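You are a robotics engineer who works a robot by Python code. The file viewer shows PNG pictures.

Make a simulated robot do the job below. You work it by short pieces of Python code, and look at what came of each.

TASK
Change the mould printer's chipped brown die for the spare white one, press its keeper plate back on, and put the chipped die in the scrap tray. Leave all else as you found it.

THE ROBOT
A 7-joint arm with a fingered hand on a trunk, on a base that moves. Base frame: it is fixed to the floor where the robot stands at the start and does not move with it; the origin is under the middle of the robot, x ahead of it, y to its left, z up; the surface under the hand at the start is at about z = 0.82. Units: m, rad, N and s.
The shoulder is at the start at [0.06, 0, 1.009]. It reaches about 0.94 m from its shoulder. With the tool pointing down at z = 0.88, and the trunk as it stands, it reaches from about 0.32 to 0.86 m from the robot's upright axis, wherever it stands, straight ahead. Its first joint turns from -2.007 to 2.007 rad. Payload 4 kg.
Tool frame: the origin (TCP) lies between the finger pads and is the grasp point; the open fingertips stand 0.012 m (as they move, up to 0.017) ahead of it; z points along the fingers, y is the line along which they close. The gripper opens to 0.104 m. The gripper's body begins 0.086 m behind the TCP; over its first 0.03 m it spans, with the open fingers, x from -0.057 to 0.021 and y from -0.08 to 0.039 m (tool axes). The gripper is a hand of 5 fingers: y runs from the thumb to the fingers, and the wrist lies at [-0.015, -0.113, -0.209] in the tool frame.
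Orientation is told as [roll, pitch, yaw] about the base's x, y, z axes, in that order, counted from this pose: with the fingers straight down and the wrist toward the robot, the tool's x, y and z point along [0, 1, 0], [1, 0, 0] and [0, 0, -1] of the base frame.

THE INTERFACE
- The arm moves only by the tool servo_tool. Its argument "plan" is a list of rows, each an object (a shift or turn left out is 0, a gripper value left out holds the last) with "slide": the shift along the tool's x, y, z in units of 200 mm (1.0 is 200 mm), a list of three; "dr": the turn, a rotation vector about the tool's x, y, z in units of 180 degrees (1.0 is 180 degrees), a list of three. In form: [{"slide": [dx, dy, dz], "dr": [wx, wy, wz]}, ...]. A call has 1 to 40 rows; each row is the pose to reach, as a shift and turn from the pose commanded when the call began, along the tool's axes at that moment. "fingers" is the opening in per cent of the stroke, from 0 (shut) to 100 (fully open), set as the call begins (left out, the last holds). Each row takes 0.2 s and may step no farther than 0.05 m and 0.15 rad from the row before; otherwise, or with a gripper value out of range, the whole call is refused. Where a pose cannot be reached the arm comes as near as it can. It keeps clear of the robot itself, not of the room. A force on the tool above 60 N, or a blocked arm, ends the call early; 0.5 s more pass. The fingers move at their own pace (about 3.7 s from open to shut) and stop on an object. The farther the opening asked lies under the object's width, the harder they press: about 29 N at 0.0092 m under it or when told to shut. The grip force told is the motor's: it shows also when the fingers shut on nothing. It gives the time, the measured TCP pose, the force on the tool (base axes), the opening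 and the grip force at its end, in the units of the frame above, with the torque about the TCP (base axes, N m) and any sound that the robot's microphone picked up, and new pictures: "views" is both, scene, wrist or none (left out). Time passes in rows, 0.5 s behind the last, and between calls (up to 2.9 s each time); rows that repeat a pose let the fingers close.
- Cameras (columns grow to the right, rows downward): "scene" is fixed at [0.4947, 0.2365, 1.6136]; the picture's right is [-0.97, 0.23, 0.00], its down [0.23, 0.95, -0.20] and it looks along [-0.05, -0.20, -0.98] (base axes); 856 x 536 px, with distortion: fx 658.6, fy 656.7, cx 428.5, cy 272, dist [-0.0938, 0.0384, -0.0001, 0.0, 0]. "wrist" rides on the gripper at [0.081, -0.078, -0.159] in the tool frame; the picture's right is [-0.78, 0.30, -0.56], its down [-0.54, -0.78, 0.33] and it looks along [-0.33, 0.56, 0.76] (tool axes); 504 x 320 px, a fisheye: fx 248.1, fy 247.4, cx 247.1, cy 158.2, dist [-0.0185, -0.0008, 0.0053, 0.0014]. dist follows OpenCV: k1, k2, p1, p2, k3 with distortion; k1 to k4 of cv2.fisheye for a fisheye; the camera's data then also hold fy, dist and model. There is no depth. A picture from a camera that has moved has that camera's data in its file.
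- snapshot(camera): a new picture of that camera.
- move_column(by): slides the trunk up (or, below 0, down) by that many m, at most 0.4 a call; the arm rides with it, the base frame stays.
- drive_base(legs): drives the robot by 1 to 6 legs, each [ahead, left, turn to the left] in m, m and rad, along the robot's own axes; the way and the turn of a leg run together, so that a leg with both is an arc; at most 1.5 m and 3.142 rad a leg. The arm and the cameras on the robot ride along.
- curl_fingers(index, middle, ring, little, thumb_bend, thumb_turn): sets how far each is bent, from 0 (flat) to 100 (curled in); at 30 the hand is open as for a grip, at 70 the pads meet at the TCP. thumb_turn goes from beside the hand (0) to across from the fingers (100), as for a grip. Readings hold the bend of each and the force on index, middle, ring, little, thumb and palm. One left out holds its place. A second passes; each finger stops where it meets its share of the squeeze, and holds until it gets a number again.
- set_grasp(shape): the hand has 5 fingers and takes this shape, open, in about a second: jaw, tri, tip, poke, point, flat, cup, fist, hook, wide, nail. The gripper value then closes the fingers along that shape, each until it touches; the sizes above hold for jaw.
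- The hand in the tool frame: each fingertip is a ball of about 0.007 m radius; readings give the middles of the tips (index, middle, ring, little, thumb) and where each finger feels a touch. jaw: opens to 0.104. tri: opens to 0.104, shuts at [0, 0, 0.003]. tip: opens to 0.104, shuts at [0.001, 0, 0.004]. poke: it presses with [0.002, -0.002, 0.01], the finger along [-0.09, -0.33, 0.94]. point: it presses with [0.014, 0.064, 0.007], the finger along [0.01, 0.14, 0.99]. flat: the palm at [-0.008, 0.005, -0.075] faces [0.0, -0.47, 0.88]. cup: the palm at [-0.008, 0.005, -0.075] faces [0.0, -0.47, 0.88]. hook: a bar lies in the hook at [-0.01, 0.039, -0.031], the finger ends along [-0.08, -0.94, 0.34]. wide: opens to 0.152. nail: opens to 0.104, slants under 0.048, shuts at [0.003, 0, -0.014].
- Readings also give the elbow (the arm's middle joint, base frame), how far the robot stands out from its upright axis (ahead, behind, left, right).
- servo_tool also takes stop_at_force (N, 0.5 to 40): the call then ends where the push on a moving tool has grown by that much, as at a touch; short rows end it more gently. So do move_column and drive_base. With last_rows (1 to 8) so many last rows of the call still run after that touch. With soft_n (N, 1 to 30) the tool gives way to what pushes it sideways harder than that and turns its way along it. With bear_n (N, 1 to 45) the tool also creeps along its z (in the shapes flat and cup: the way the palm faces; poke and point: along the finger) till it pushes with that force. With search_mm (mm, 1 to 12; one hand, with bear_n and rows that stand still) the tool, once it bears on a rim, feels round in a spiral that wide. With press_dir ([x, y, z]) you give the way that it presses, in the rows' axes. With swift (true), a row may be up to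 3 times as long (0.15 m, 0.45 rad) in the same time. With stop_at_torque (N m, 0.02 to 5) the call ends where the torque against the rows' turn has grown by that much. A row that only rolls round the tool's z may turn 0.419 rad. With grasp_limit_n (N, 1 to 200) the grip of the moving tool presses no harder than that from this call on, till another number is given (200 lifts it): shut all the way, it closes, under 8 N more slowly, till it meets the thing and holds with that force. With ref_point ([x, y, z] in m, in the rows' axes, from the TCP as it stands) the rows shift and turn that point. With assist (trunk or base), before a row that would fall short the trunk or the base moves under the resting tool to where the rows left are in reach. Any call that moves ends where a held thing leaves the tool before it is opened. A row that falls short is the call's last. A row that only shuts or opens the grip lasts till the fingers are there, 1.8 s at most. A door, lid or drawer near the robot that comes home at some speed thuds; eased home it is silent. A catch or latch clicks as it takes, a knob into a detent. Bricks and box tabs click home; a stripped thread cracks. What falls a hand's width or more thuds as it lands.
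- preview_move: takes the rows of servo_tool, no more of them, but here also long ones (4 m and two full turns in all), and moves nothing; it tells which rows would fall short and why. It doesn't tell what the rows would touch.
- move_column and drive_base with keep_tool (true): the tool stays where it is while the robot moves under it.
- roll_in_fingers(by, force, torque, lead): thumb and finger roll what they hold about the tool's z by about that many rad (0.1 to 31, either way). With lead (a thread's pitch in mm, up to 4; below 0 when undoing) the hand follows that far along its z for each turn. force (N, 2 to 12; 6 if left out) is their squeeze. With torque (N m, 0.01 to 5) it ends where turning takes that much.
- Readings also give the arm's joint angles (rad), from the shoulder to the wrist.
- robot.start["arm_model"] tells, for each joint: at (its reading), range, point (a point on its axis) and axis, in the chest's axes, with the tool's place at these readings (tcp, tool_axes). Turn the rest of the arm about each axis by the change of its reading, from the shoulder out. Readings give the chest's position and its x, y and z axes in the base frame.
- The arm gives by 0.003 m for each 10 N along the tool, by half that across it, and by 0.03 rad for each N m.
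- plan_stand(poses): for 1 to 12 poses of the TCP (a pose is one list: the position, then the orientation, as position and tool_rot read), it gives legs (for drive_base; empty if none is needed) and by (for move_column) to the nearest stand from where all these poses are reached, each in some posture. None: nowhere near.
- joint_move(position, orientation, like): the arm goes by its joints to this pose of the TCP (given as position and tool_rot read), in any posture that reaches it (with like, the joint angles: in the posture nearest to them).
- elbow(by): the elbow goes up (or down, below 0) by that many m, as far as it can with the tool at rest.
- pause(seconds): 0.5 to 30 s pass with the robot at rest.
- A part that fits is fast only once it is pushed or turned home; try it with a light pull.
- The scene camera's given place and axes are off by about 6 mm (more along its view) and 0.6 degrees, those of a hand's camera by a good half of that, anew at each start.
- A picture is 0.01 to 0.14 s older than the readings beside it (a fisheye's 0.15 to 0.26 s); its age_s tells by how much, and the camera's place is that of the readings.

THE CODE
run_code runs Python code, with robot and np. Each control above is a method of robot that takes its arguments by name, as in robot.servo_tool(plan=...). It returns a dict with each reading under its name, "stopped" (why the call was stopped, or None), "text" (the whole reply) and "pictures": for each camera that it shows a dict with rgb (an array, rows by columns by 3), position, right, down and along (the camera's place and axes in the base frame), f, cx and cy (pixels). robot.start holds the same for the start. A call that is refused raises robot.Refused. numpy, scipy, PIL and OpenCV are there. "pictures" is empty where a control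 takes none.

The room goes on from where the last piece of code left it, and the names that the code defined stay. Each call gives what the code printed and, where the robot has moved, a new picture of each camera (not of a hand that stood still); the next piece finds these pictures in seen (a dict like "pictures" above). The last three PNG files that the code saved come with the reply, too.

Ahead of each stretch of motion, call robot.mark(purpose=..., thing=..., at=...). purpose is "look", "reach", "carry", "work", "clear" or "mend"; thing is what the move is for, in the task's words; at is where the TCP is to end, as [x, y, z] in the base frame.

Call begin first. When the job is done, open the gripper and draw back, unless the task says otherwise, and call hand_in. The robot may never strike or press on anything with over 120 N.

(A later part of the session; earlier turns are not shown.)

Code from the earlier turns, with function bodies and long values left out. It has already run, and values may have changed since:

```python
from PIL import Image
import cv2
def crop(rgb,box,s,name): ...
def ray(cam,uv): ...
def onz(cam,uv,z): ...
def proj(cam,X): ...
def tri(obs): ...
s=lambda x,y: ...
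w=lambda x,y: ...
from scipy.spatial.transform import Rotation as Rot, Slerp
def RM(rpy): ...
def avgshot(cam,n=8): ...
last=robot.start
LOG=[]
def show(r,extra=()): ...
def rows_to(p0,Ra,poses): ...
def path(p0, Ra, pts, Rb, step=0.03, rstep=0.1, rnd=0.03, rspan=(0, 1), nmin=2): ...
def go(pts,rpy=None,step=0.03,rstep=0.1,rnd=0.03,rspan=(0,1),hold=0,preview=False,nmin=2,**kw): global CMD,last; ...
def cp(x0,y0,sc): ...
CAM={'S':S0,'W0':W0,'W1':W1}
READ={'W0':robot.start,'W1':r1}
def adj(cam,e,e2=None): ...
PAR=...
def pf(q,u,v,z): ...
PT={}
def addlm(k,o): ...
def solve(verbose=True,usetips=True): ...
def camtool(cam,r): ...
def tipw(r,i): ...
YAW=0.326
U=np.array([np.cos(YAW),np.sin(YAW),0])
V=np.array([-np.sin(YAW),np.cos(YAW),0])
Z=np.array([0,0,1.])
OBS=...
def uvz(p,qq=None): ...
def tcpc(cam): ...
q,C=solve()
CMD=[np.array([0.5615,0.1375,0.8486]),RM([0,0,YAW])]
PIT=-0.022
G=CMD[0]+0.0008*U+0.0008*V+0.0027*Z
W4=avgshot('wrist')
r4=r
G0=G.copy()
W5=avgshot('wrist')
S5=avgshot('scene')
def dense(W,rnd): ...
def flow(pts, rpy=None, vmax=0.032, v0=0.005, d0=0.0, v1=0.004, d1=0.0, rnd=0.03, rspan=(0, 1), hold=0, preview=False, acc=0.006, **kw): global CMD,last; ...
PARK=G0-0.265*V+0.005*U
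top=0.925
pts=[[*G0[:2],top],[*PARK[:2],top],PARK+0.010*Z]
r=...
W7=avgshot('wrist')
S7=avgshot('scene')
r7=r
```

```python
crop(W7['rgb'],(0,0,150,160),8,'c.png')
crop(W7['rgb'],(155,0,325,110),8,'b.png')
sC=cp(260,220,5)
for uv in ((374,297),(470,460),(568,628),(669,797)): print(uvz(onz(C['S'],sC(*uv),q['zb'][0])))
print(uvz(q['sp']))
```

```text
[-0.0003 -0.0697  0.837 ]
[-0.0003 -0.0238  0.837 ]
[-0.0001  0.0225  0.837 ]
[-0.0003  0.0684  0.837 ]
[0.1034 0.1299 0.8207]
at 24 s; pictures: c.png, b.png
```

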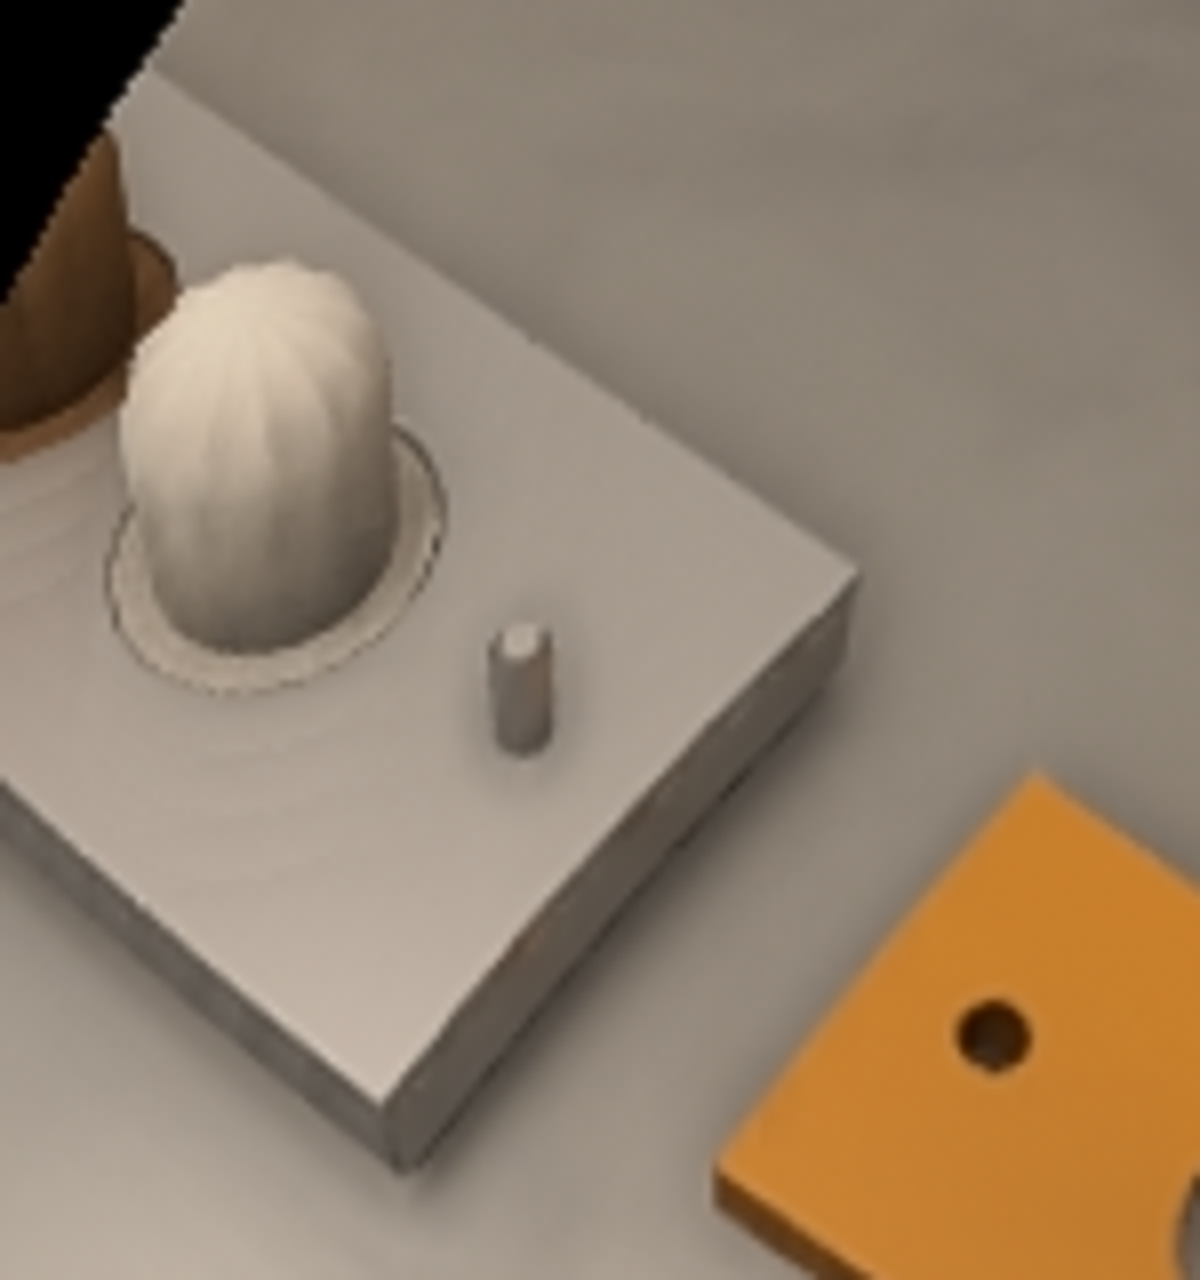

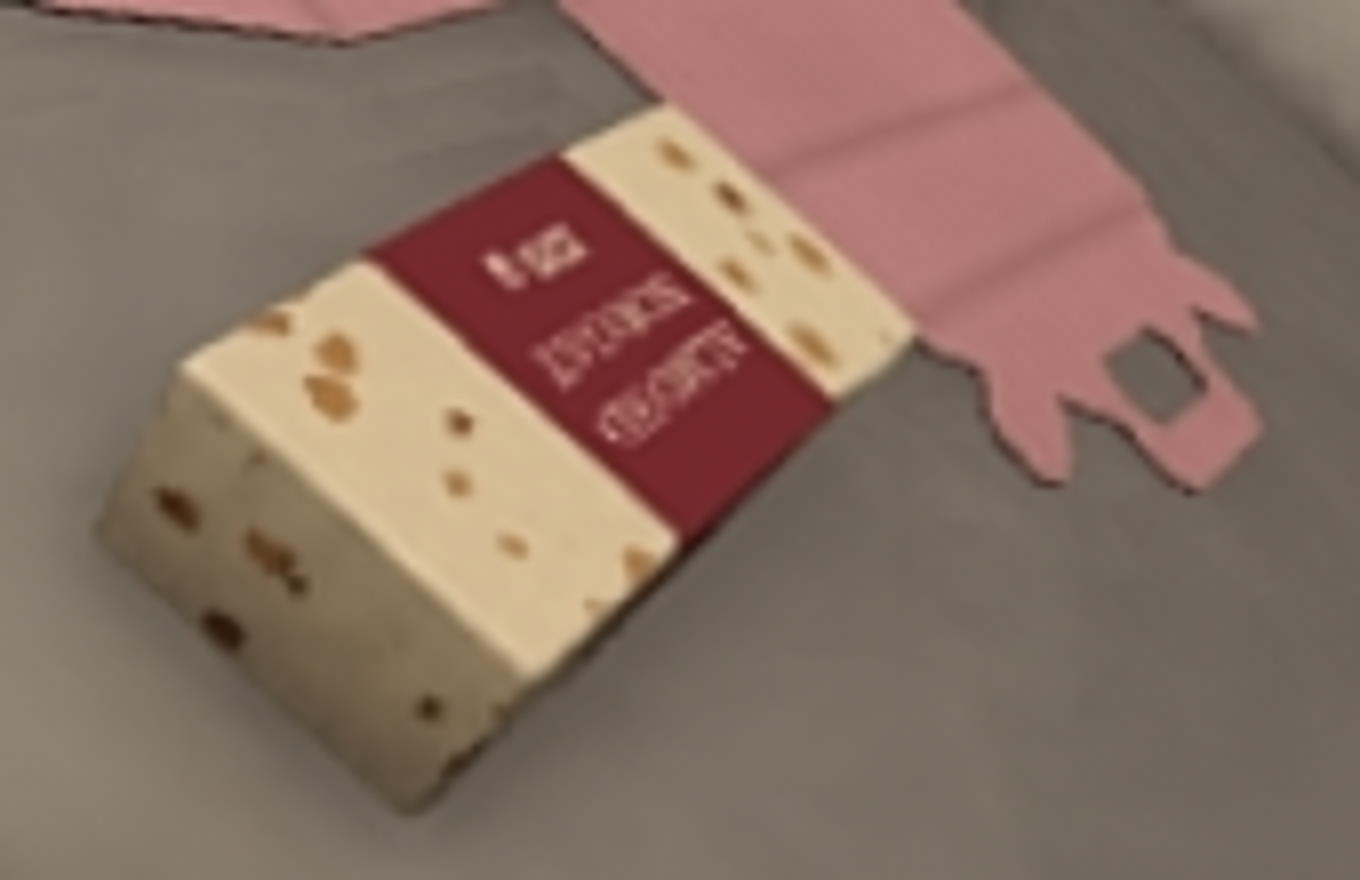

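```python
CAM['W7']=W7;READ['W7']=r7
a=cp(0,0,8);b=cp(155,0,8)
OBS+=[('W7','bRf',a(861,570)),('W7','bRn',a(385,1104)),('W7','bbRn',a(405,1178)),('W7','dR',a(521,639)),
('W7','n4',b(178,366)),('W7','n3',b(528,679)),('W7','n2',b(672,101)),('W7','n1',b(919,331)),('W7','k6',b(1154,376))]
PAR['pitch']=([0.046],1)
for i,uv in enumerate(((374,297),(470,460),(568,628),(669,797))):
    PT['die%d'%i]=lambda q,i=i:pf(q,0,(i-1.5)*q['pitch'][0],q['zb'][0]);OBS.append(('S','die%d'%i,sC(*uv)))
CAM['W4']=W4;READ['W4']=r4
a=cp(80,90,6)
OBS+=[('W4','pLf',a(294,38)),('W4','pLn',a(57,341)),('W4','pbLn',a(61,372)),('W4','bLn',a(18,431)),('W4','bbLn',a(24,472)),('W4','dL',a(269,228)),('W4','pRn',a(1467,1121)),('W4','bRn',a(1406,1167))]
PAR['zb']=([0.838],0.001)
q,C=solve()
def ring(cam,c,rad,n=48,R=np.eye(3)):
    t=np.linspace(0,2*np.pi,n,endpoint=False)
    return proj(cam,np.array(c)+rad*np.stack([np.cos(t),np.sin(t),0*t],1)@R.T)
def overlay(cam,box,sc,curves,name):
    im=Image.fromarray(np.asarray(cam['rgb']).astype(np.uint8)).crop(box)
    im=np.array(im.resize((int(im.width*sc),int(im.height*sc)),Image.BICUBIC))
    cols=[(255,0,0),(0,255,0),(0,100,255),(255,0,255),(0,255,255)]
    for j,cv in enumerate(curves):
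        for p in np.array(cv).reshape(-1,2):
            cv2.circle(im,(int(round((p[0]+0.5-box[0])*sc-0.5)),int(round((p[1]+0.5-box[1])*sc-0.5))),2,cols[j%5],-1)
    Image.fromarray(im).save(name)
c0=PT['die0'](q)
overlay(C['W7'],(0,20,80,100),12,[ring(C['W7'],c0,0.0178),ring(C['W7'],c0,0.013),ring(C['W7'],c0+0.02*Z,0.013),ring(C['W7'],c0+0.032*Z,0.001)],'c.png')
```

```text
es [-0.0024  0.0038  0.0073 -0.0094 -0.0071 -0.0066] [0.0027 0.0032 0.0021 0.0042 0.0036 0.0023]
ew [ 0.0028 -0.0009 -0.0041 -0.0086  0.0019 -0.0055] [0.0005 0.0006 0.0013 0.0022 0.002  0.0022]
c [0.5575 0.1379 0.3211] [0.0009 0.0005 0.0023]
zp [0.8485] [0.001]
L [0.1194] [0.0003]
W [0.0258] [0.0001]
th [0.0093] [0.0005]
zb [0.8374] [0.0009]
Wb [0.0346] [0.0001]
zt [0.819] [0.0013]
D [0.1059] [0.0003]
zd [0.8513] [0.001]
sp [0.6146 0.2938 0.8204] [0.0011 0.0008 0.0014]
zb0 [0.8222] [0.0011]
eW0 [-0.001  -0.0001 -0.     -0.001   0.0007  0.0004] [0.0005 0.0004 0.0004 0.0014 0.0013 0.0011]
eW1 [ 0.0008 -0.0001 -0.0004 -0.0005  0.0004  0.001 ] [0.0004 0.0004 0.0005 0.0015 0.0013 0.0012]
eW2 [-0.0003 -0.0001  0.0003  0.0005 -0.0002 -0.0014] [0.0003 0.0004 0.0004 0.0014 0.0012 0.0011]
eW3 [-0.0002  0.0003  0.0006 -0.0004  0.0003  0.0002] [0.0003 0.0004 0.0004 0.0016 0.0016 0.0013]
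pitch [0.046] [0.0002]
eW7 [ 0.0004  0.0001 -0.0001 -0.0006 -0.0004  0.    ] [0.0005 0.0004 0.0004 0.0019 0.0015 0.0015]
eW4 [ 0.0002 -0.0001 -0.0001 -0.0002  0.0003 -0.001 ] [0.0004 0.0004 0.0004 0.0015 0.0017 0.0013]
rms 0.2722719243154925 [('S', 'pRf', array([-0.4, -0.8])), ('W0', 'pbRn', array([-0.9,  0.1])), ('S', 'k9', array([-0.8,  0.2])), ('W2', 'k7', array([ 0.1, -0.7])), ('W2', 'k9', array([-0.3,  1. ]))]
[array([0.1, 0.6]), array([-0.3, -0.2]), array([-0.3,  0.1]), array([-0.6, -0.3]), array([0.5, 0. ]), array([0.9, 0.5]), array([ 0.4, -0.6]), array([-0.4, -0.3]), array([-0.5, -0.3])]
at 24 s; pictures: c.png
```

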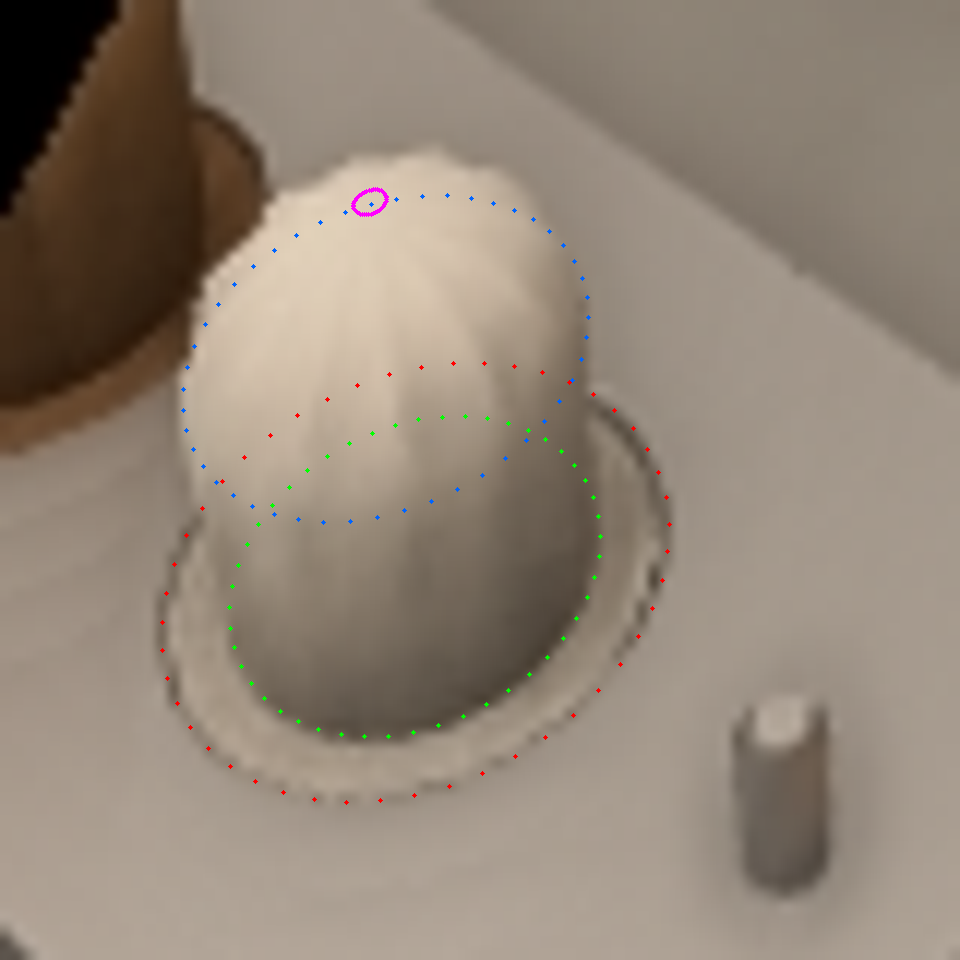

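```python
PARK=CMD[0].copy();RP=CMD[1].copy()
YAW=0.3225;U=np.array([np.cos(YAW),np.sin(YAW),0]);V=np.array([-np.sin(YAW),np.cos(YAW),0])
OFF=np.array([0.001,0.0006,0.0012])
BR=PT['die1'](q)+OFF+0.0165*Z;print(BR)
robot.mark(purpose='clear',thing='keeper plate',at=PARK.tolist())
r=go(PARK+0.0005*Z,fingers=58,nmin=3);show(r,('touch',))
W8=avgshot('wrist');S8=avgshot('scene');r8=r
robot.mark(purpose='reach',thing='chipped brown die',at=BR.tolist())
r=flow([[*PARK[:2],0.915],[*BR[:2],0.915],[*BR[:2],0.885]],d0=0.008,v0=0.006,v1=0.006);show(r)
W9=avgshot('wrist');S9=avgshot('scene');r9=r;print(CMD[0],tcpc(W9))
def wc(cam): return adj(cam,q['ew'])
def sc_(cam): return adj(cam,q['es'])
c=wc(W9)
overlay(c,(80,90,330,290),6,[np.vstack([ring(c,PT['die%d'%i](q),0.0178) for i in range(4)]),[proj(c,PT[k](q)) for k in ('bLn','bLf','bRn','dL','dR')]],'c.png')
crop(S9['rgb'],(180,40,360,260),5,'a.png')
```

```text
[0.5657 0.1167 0.8551]
stopped None | time_s 25.8 | position [0.6476, -0.1101, 0.8339] | tool_rot [0.003, -0.02, 0.323] | contact_force [0.2, -0.1, -0.5] | ft_torque [-0.03, 0.0, -0.01] | finger_gap 0.0629 | gripper_force 0.0 | finger forces [0.1, 0.1, 0.0, 0.1, 0.0, 0.0] | touch None | 
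stopped None | time_s 29.8 | position [0.5659, 0.1155, 0.8829] | tool_rot [0.003, -0.018, 0.323] | contact_force [0.2, 0.4, 0.0] | ft_torque [0.01, 0.02, -0.01] | finger_gap 0.0623 | gripper_force 0.0 | finger forces [0.0, 0.0, 0.0, 0.0, 0.0, 0.0] | 
[0.5657 0.1167 0.885 ] (array([0.5653, 0.1168, 0.8813]), array([ 0.0063, -0.0192,  0.3239]))
at 30 s; pictures: scene, wrist, c.png, a.png
```

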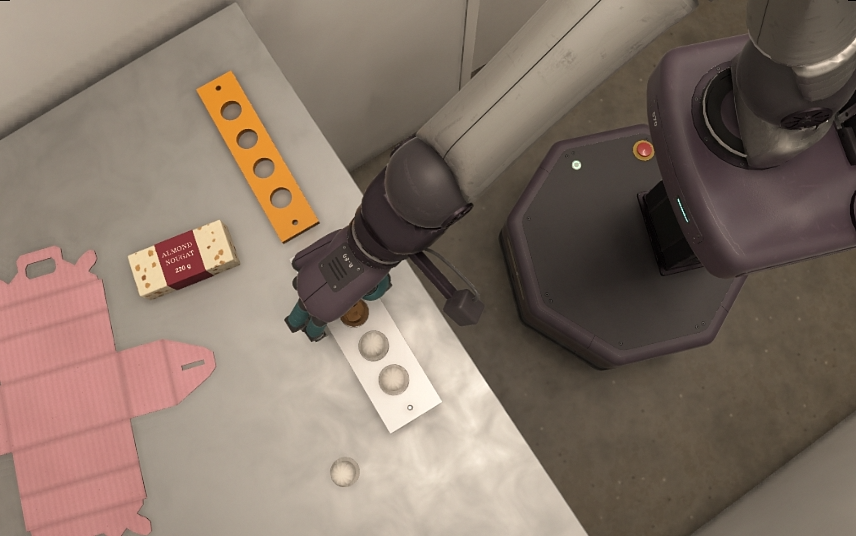

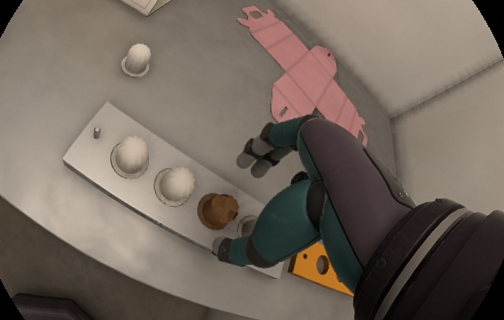

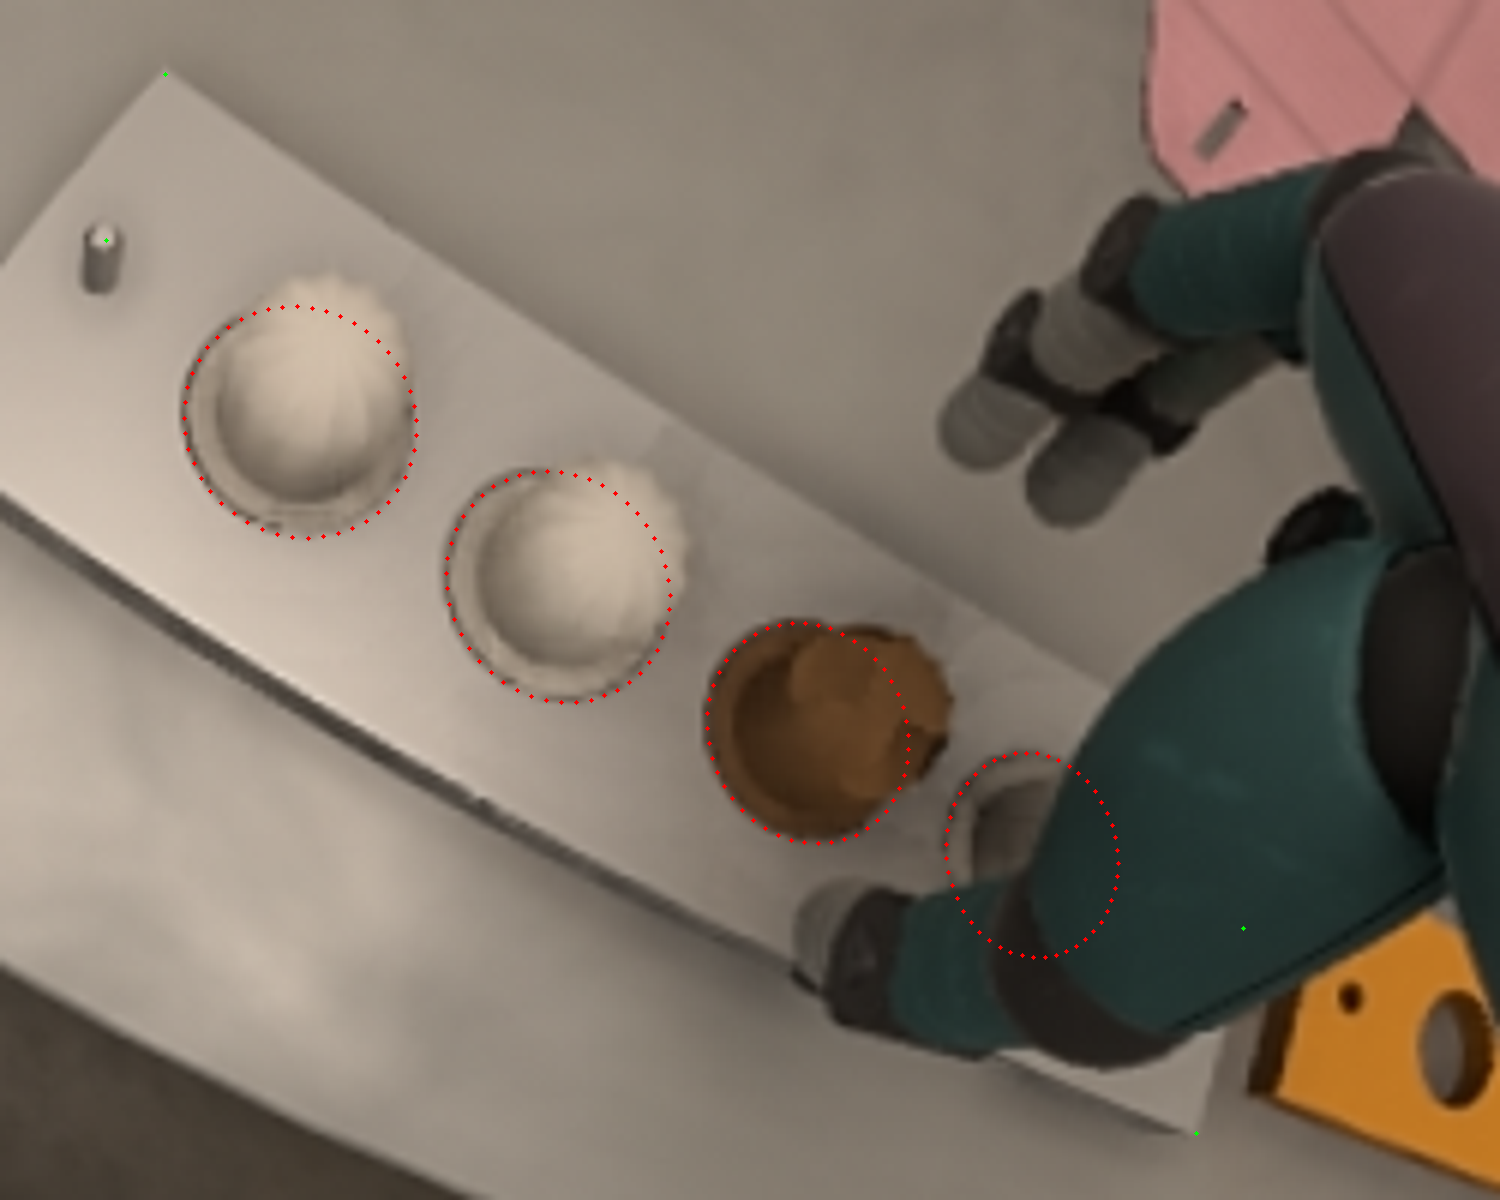

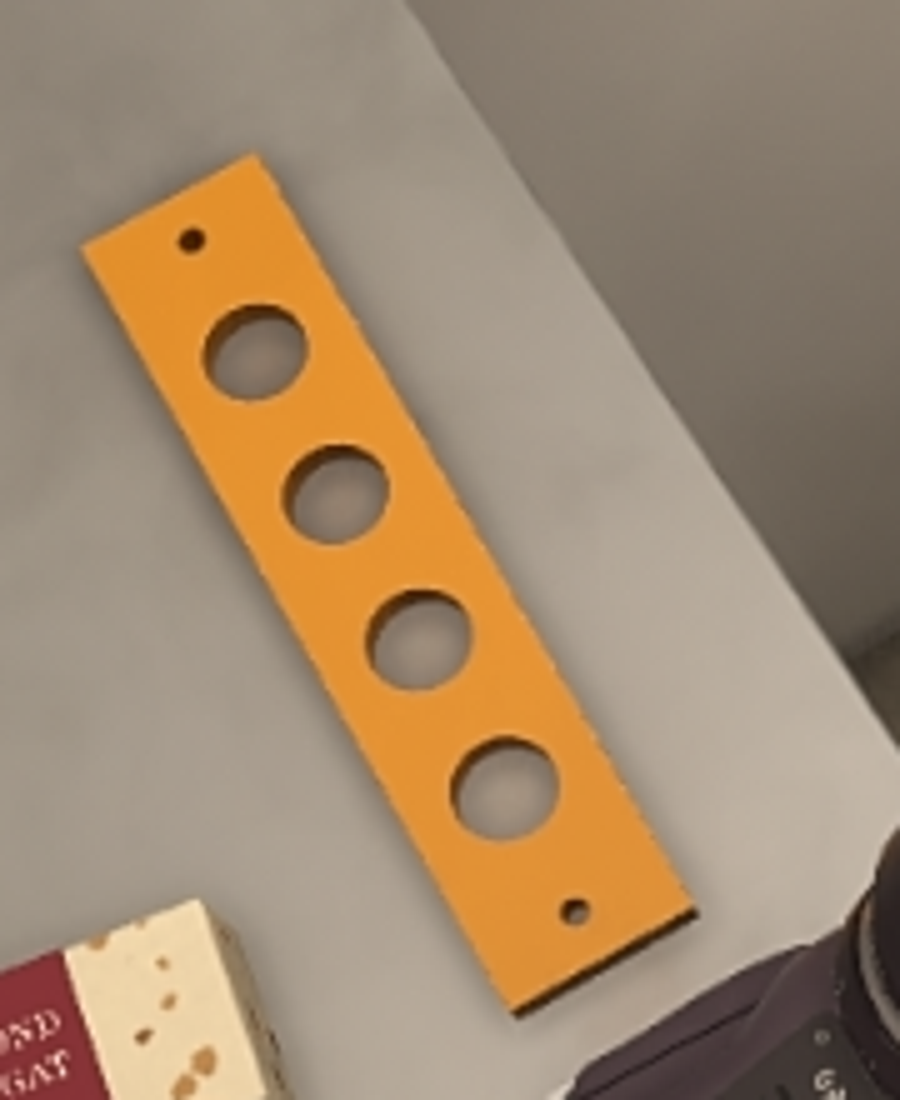

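```python
CMD[0][2]=0.8828
robot.mark(purpose='reach',thing='chipped brown die',at=BR.tolist())
r=flow(BR,vmax=0.008,fingers=38);show(r,('fingertips','touch'))
r=go(BR,fingers=0,grasp_limit_n=10,nmin=5);print(r['text'])
W10=avgshot('wrist');S10=avgshot('scene');r10=r;print(CMD[0],tcpc(W10))
c=wc(W10)
overlay(c,(150,120,300,270),8,[np.vstack([ring(c,PT['die%d'%i](q),0.0178) for i in range(4)])],'c.png')
```

```text
stopped None | time_s 31.1 | position [0.5643, 0.1151, 0.8559] | tool_rot [0.003, -0.018, 0.323] | contact_force [0.1, 0.4, -0.5] | ft_torque [0.0, 0.01, 0.01] | finger_gap 0.0395 | gripper_force 0.0 | finger forces [0.1, 0.0, 0.0, 0.0, 0.1, 0.1] | fingertips [[0.0079, 0.0267, 0.0034], [-0.0089, 0.0267, 0.0041], [-0.0248, -0.0076, -0.0552], [-0.0359, -0.008, -0.0627], [-0.0003, -0.0289, 0.0019]] | touch None | 
time_s: 34.0
position: [0.5645, 0.1151, 0.8559]
tool_rot: [0.003, -0.018, 0.323]
contact_force: [0.2, 1.0, 0.0]
mean force: [0.11, 0.05, 0.08]
ft_torque: [0.01, -0.01, 0.01]
finger_gap: 0.019
gripper_force: 10.0
shape: tri
bend: [64.0, 65.0, 100.0, 100.0, 61.0, 100.0]
finger forces: [4.3, 2.9, 0.0, 0.0, 8.0, 0.1]
fingertips: [[0.0081, 0.0134, 0.0042], [-0.0081, 0.0142, 0.0027], [-0.0247, -0.0061, -0.0657], [-0.037, -0.0062, -0.0702], [-0.0003, -0.0193, 0.0023]]
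touch: [[0.0063, 0.0101, 0.0041], [-0.0057, 0.0098, 0.0031], -, -, [0.0003, -0.0141, 0.0031]]
joint angles: [0.119, 0.504, 0.337, 1.904, -0.339, 0.105, 0.127]
elbow: [0.2272, -0.019, 1.3166]
joints allow a turn about the tool's z of: [3.491, -3.316]
trunk travel left (down, up): [-0.589, 0.401]
robot x, y, heading: [0.0014, 0.0012, -0.001]
stands out: [0.622, 0.276, 0.276, 0.276]
chest position: [0.0024, 0.0012, 1.0084]
chest axes: [[1.0, 0.0, -0.0014], [0.0, 1.0, -0.0008], [0.0014, 0.0008, 1.0]]
[0.5657 0.1167 0.8551] (array([0.5657, 0.1158, 0.8551]), array([ 0.004 , -0.0213,  0.3247]))
at 34 s; pictures: scene, wrist, c.png
```

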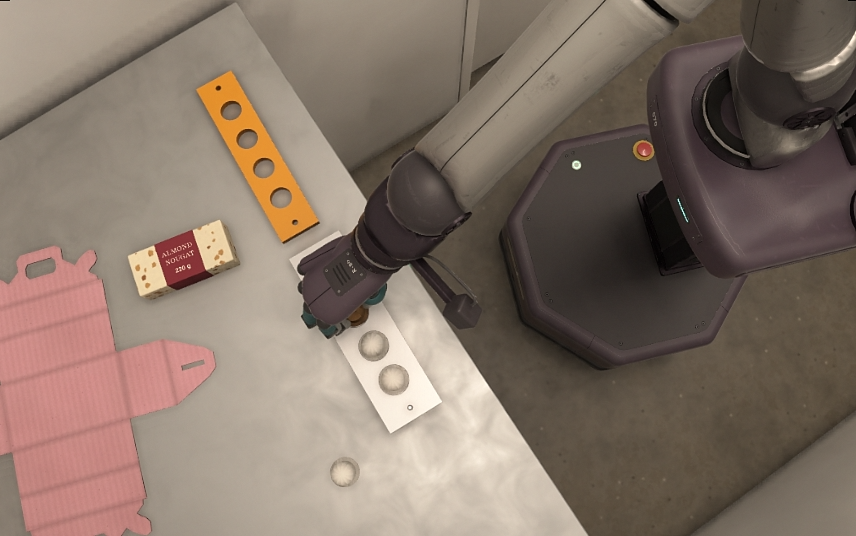

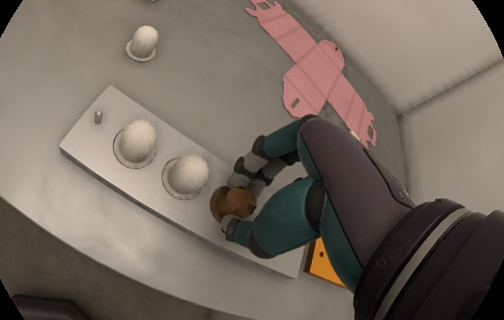

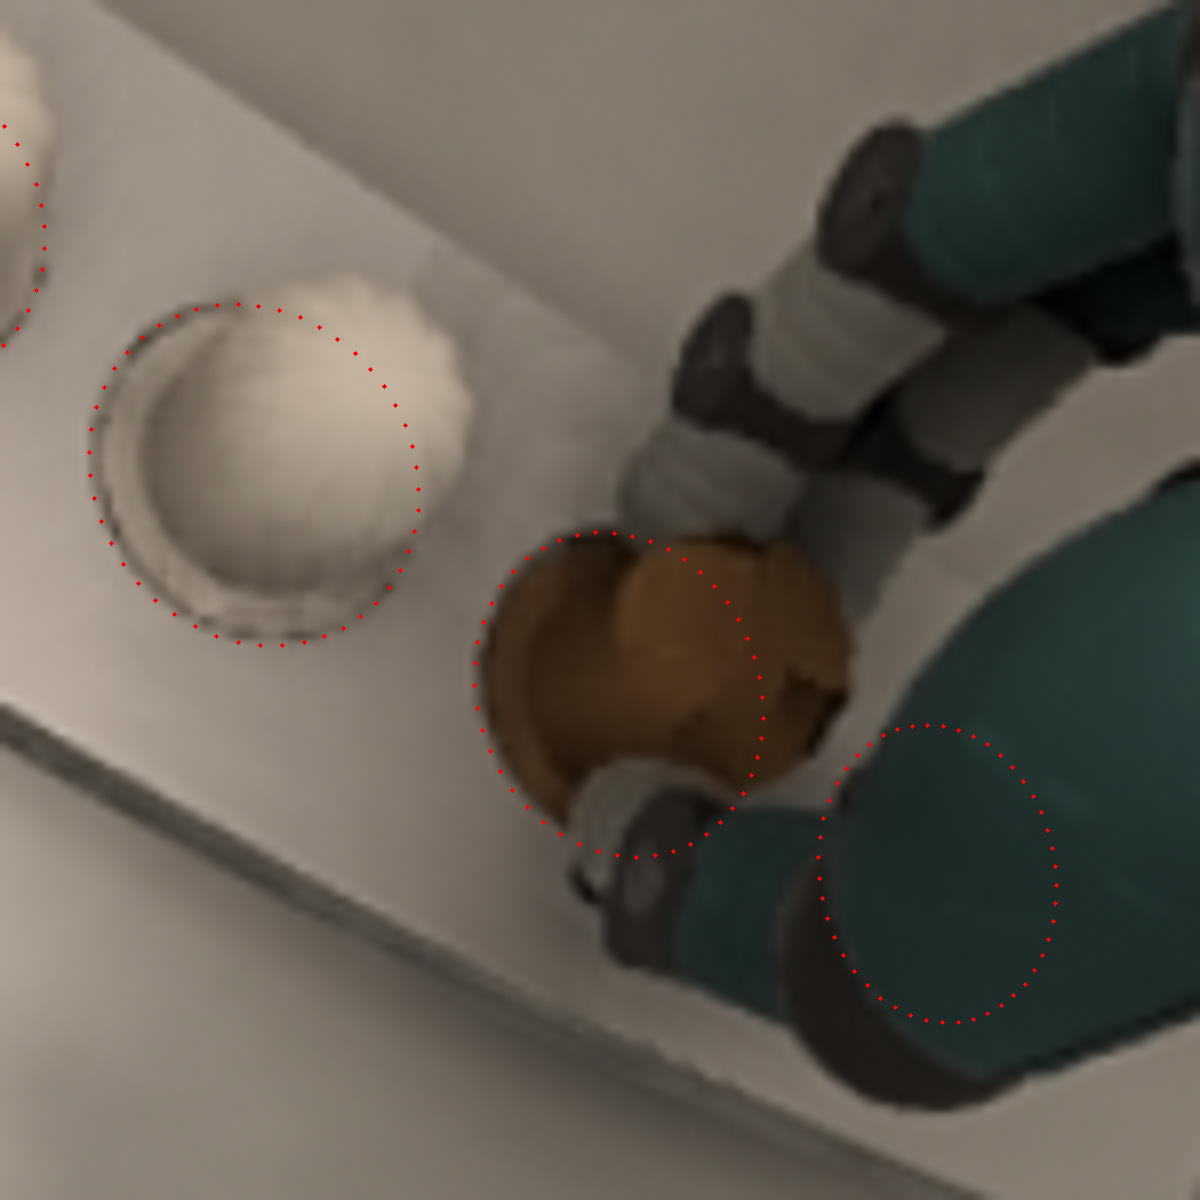

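```python
TMP=pf(q,0.045,0.20,0.840)
robot.mark(purpose='carry',thing='chipped brown die',at=TMP.tolist())
r=flow([[*BR[:2],0.925],[*TMP[:2],0.925],TMP+0.008*Z],d0=0.006,v0=0.004);show(r,('touch',))
W11=avgshot('wrist');r11=r
if not r['stopped']:
    r=flow(TMP-0.005*Z,vmax=0.002,v0=0.002,v1=0.002,stop_at_force=2.5);print(r['text'])
W12=avgshot('wrist');S12=avgshot('scene');r12=r;print(CMD[0],tcpc(W12))
crop(W12['rgb'],(0,0,504,320),3,'c.png')
crop(W11['rgb'],(150,120,300,270),8,'b.png')
crop(S12['rgb'],(260,220,460,500),4,'a.png')
```

```text
stopped None | time_s 38.0 | position [0.5359, 0.3417, 0.8486] | tool_rot [0.003, -0.018, 0.323] | contact_force [0.2, -0.7, -0.9] | ft_torque [0.02, 0.0, 0.0] | finger_gap 0.0174 | gripper_force 10.4 | finger forces [5.3, 3.4, 0.0, 0.0, 8.9, 0.1] | touch [[0.0061, 0.01, 0.0046], [-0.0058, 0.0094, 0.003], None, None, [-0.0007, -0.014, 0.0032]] | 
time_s: 39.9
position: [0.5359, 0.3413, 0.8404]
tool_rot: [0.003, -0.018, 0.323]
contact_force: [-0.2, 0.4, 1.4]
ft_torque: [0.0, 0.0, -0.02]
finger_gap: 0.0176
gripper_force: 9.8
shape: tri
bend: [65.0, 65.0, 100.0, 100.0, 61.0, 100.0]
finger forces: [5.9, 3.3, 0.1, 0.1, 9.0, 0.0]
fingertips: [[0.0081, 0.0134, 0.0042], [-0.0085, 0.0142, 0.004], [-0.0249, -0.0042, -0.066], [-0.0372, -0.0053, -0.0704], [0.0002, -0.0195, 0.0033]]
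touch: [[0.0058, 0.0096, 0.0043], [-0.0058, 0.0103, 0.004], -, -, [0.0002, -0.0142, 0.0028]]
joint angles: [-0.726, 0.651, -0.087, 1.672, -0.717, 0.241, 1.002]
elbow: [0.2192, 0.1425, 1.2869]
joints allow a turn about the tool's z of: [2.443, -2.793]
trunk travel left (down, up): [-0.589, 0.401]
robot x, y, heading: [0.0014, 0.0012, -0.001]
stands out: [0.592, 0.276, 0.375, 0.276]
chest position: [0.001, 0.0022, 1.0087]
chest axes: [[1.0, 0.0, -0.0012], [0.0, 1.0, -0.0017], [0.0012, 0.0017, 1.0]]
stopped in row 7: the force on the tool changed by as much as was asked; the commanded pose now lies on the row's line, as far along as the tool got
[0.5371 0.3419 0.8404] (array([0.536 , 0.3423, 0.8383]), array([ 0.0051, -0.0185,  0.3225]))
at 40 s; pictures: scene, wrist, c.png, b.png, a.png
```

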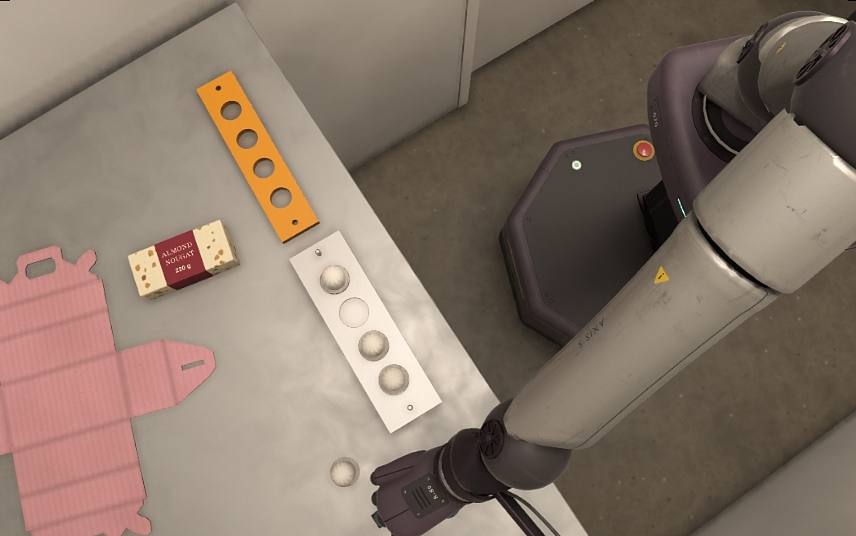

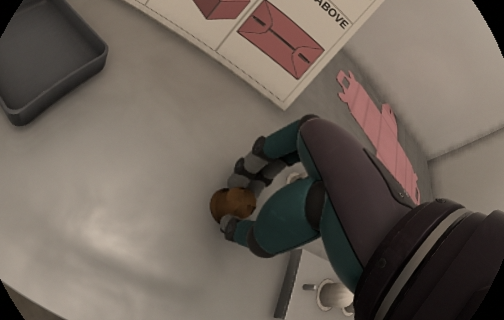

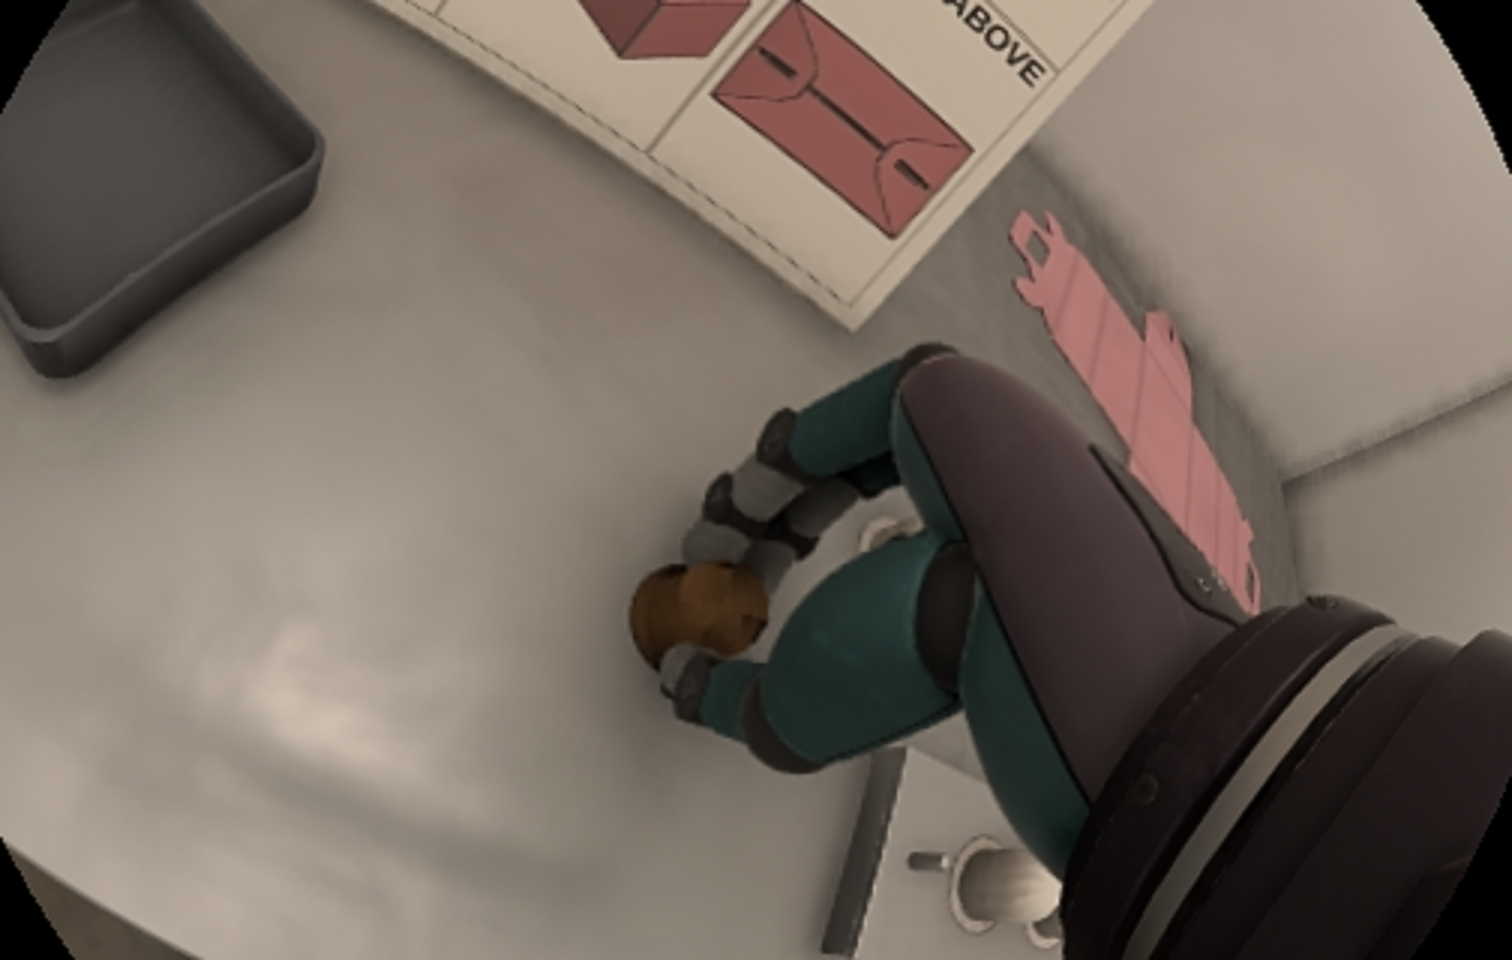

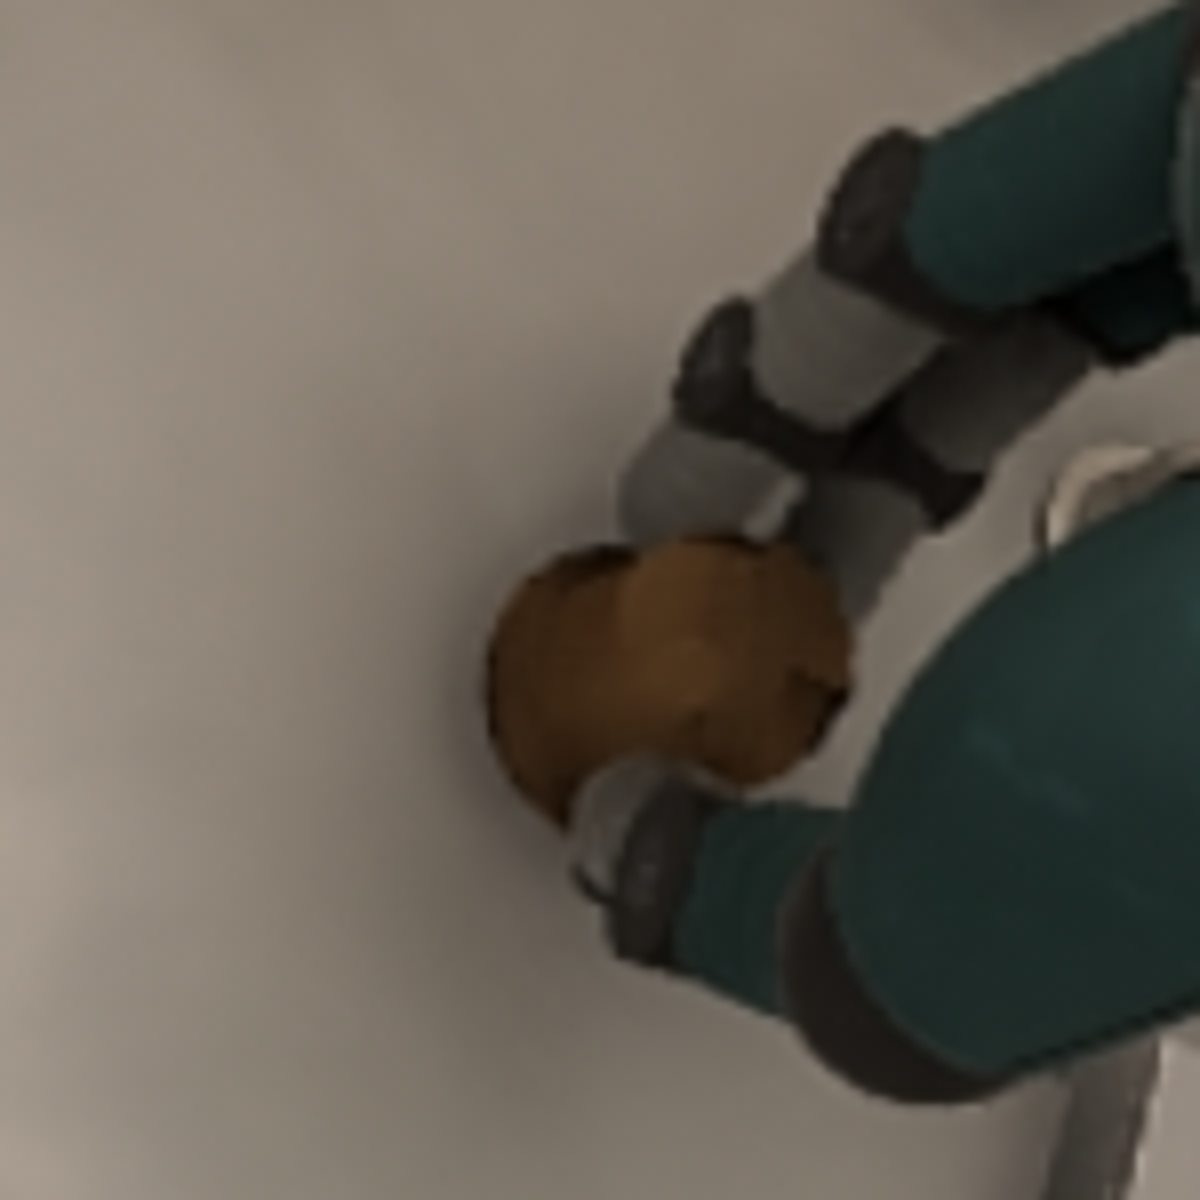

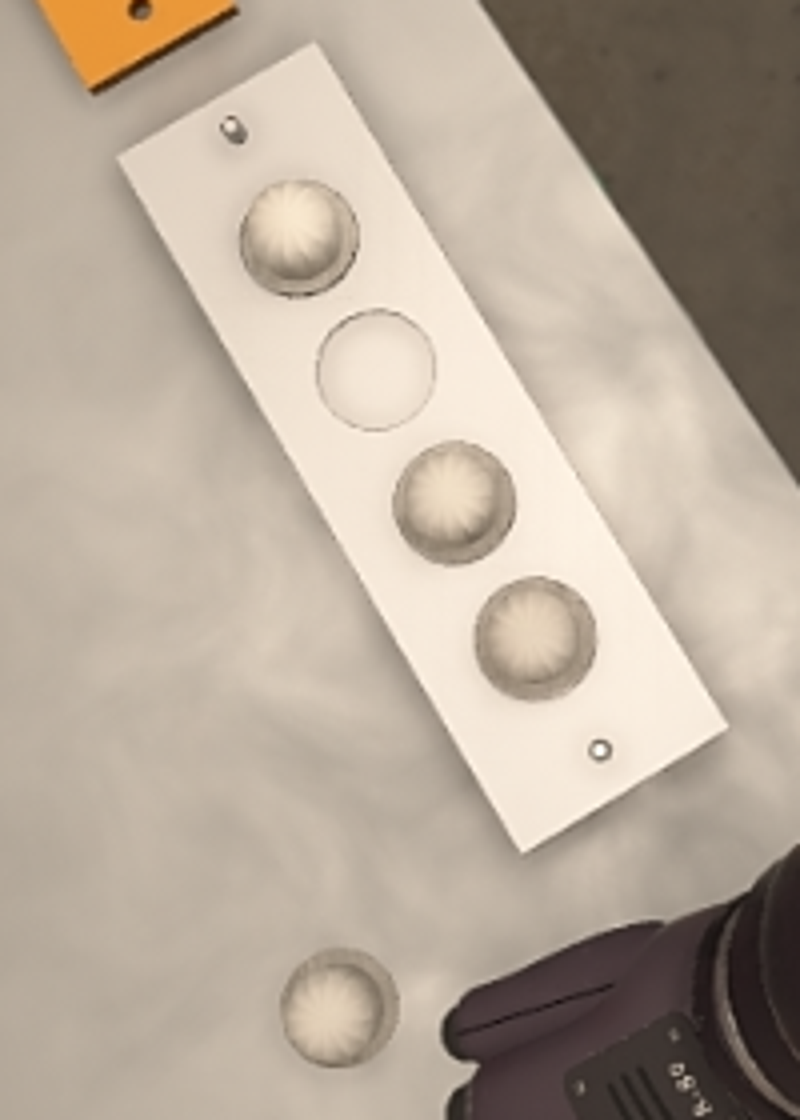

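```python
CMD[0][2]=0.8396
TMP=CMD[0].copy()
robot.mark(purpose='clear',thing='chipped brown die',at=TMP.tolist())
r=go(TMP,fingers=42,nmin=3);show(r,('touch',))
W13=avgshot('wrist');r13=r
SP=np.array([*(q['sp'][:2]+OFF[:2]),0.8398])-0.0005*U
robot.mark(purpose='reach',thing='spare white die',at=SP.tolist())
r=flow([[*TMP[:2],0.892],[*SP[:2],0.892],SP],v0=0.006,v1=0.005,d1=0.01,rnd=0.025,vmax=0.02);show(r,('touch','fingertips'))
W14=avgshot('wrist');r14=r;print(CMD[0],tcpc(W14))
c=wc(W14)
overlay(c,(150,120,300,270),8,[ring(c,q['sp']+0.001*Z,0.0172),ring(wc(W10),PT['die1'](q),0.0172)],'c.png')
```

```text
stopped None | time_s 41.5 | position [0.536, 0.3412, 0.8403] | tool_rot [0.003, -0.018, 0.323] | contact_force [0.5, 0.3, -0.1] | ft_torque [0.0, 0.01, 0.01] | finger_gap 0.0429 | gripper_force 0.1 | finger forces [0.0, 0.1, 0.1, 0.1, 0.0, 0.1] | touch None | 
stopped None | time_s 44.6 | position [0.6147, 0.2936, 0.8405] | tool_rot [0.003, -0.018, 0.323] | contact_force [0.3, 0.0, 0.6] | ft_torque [0.0, -0.03, 0.01] | finger_gap 0.0428 | gripper_force 0.0 | finger forces [0.0, 0.0, 0.0, 0.0, 0.1, 0.0] | touch None | fingertips [[0.0094, 0.0288, 0.0039], [-0.0091, 0.0286, 0.0036], [-0.0252, -0.0072, -0.0554], [-0.0361, -0.0083, -0.0619], [-0.0001, -0.0292, 0.0025]] | 
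[0.6151 0.2942 0.8398] (array([0.6144, 0.294 , 0.8389]), array([ 0.0039, -0.0209,  0.3251]))
at 45 s; pictures: scene, wrist, c.png
```

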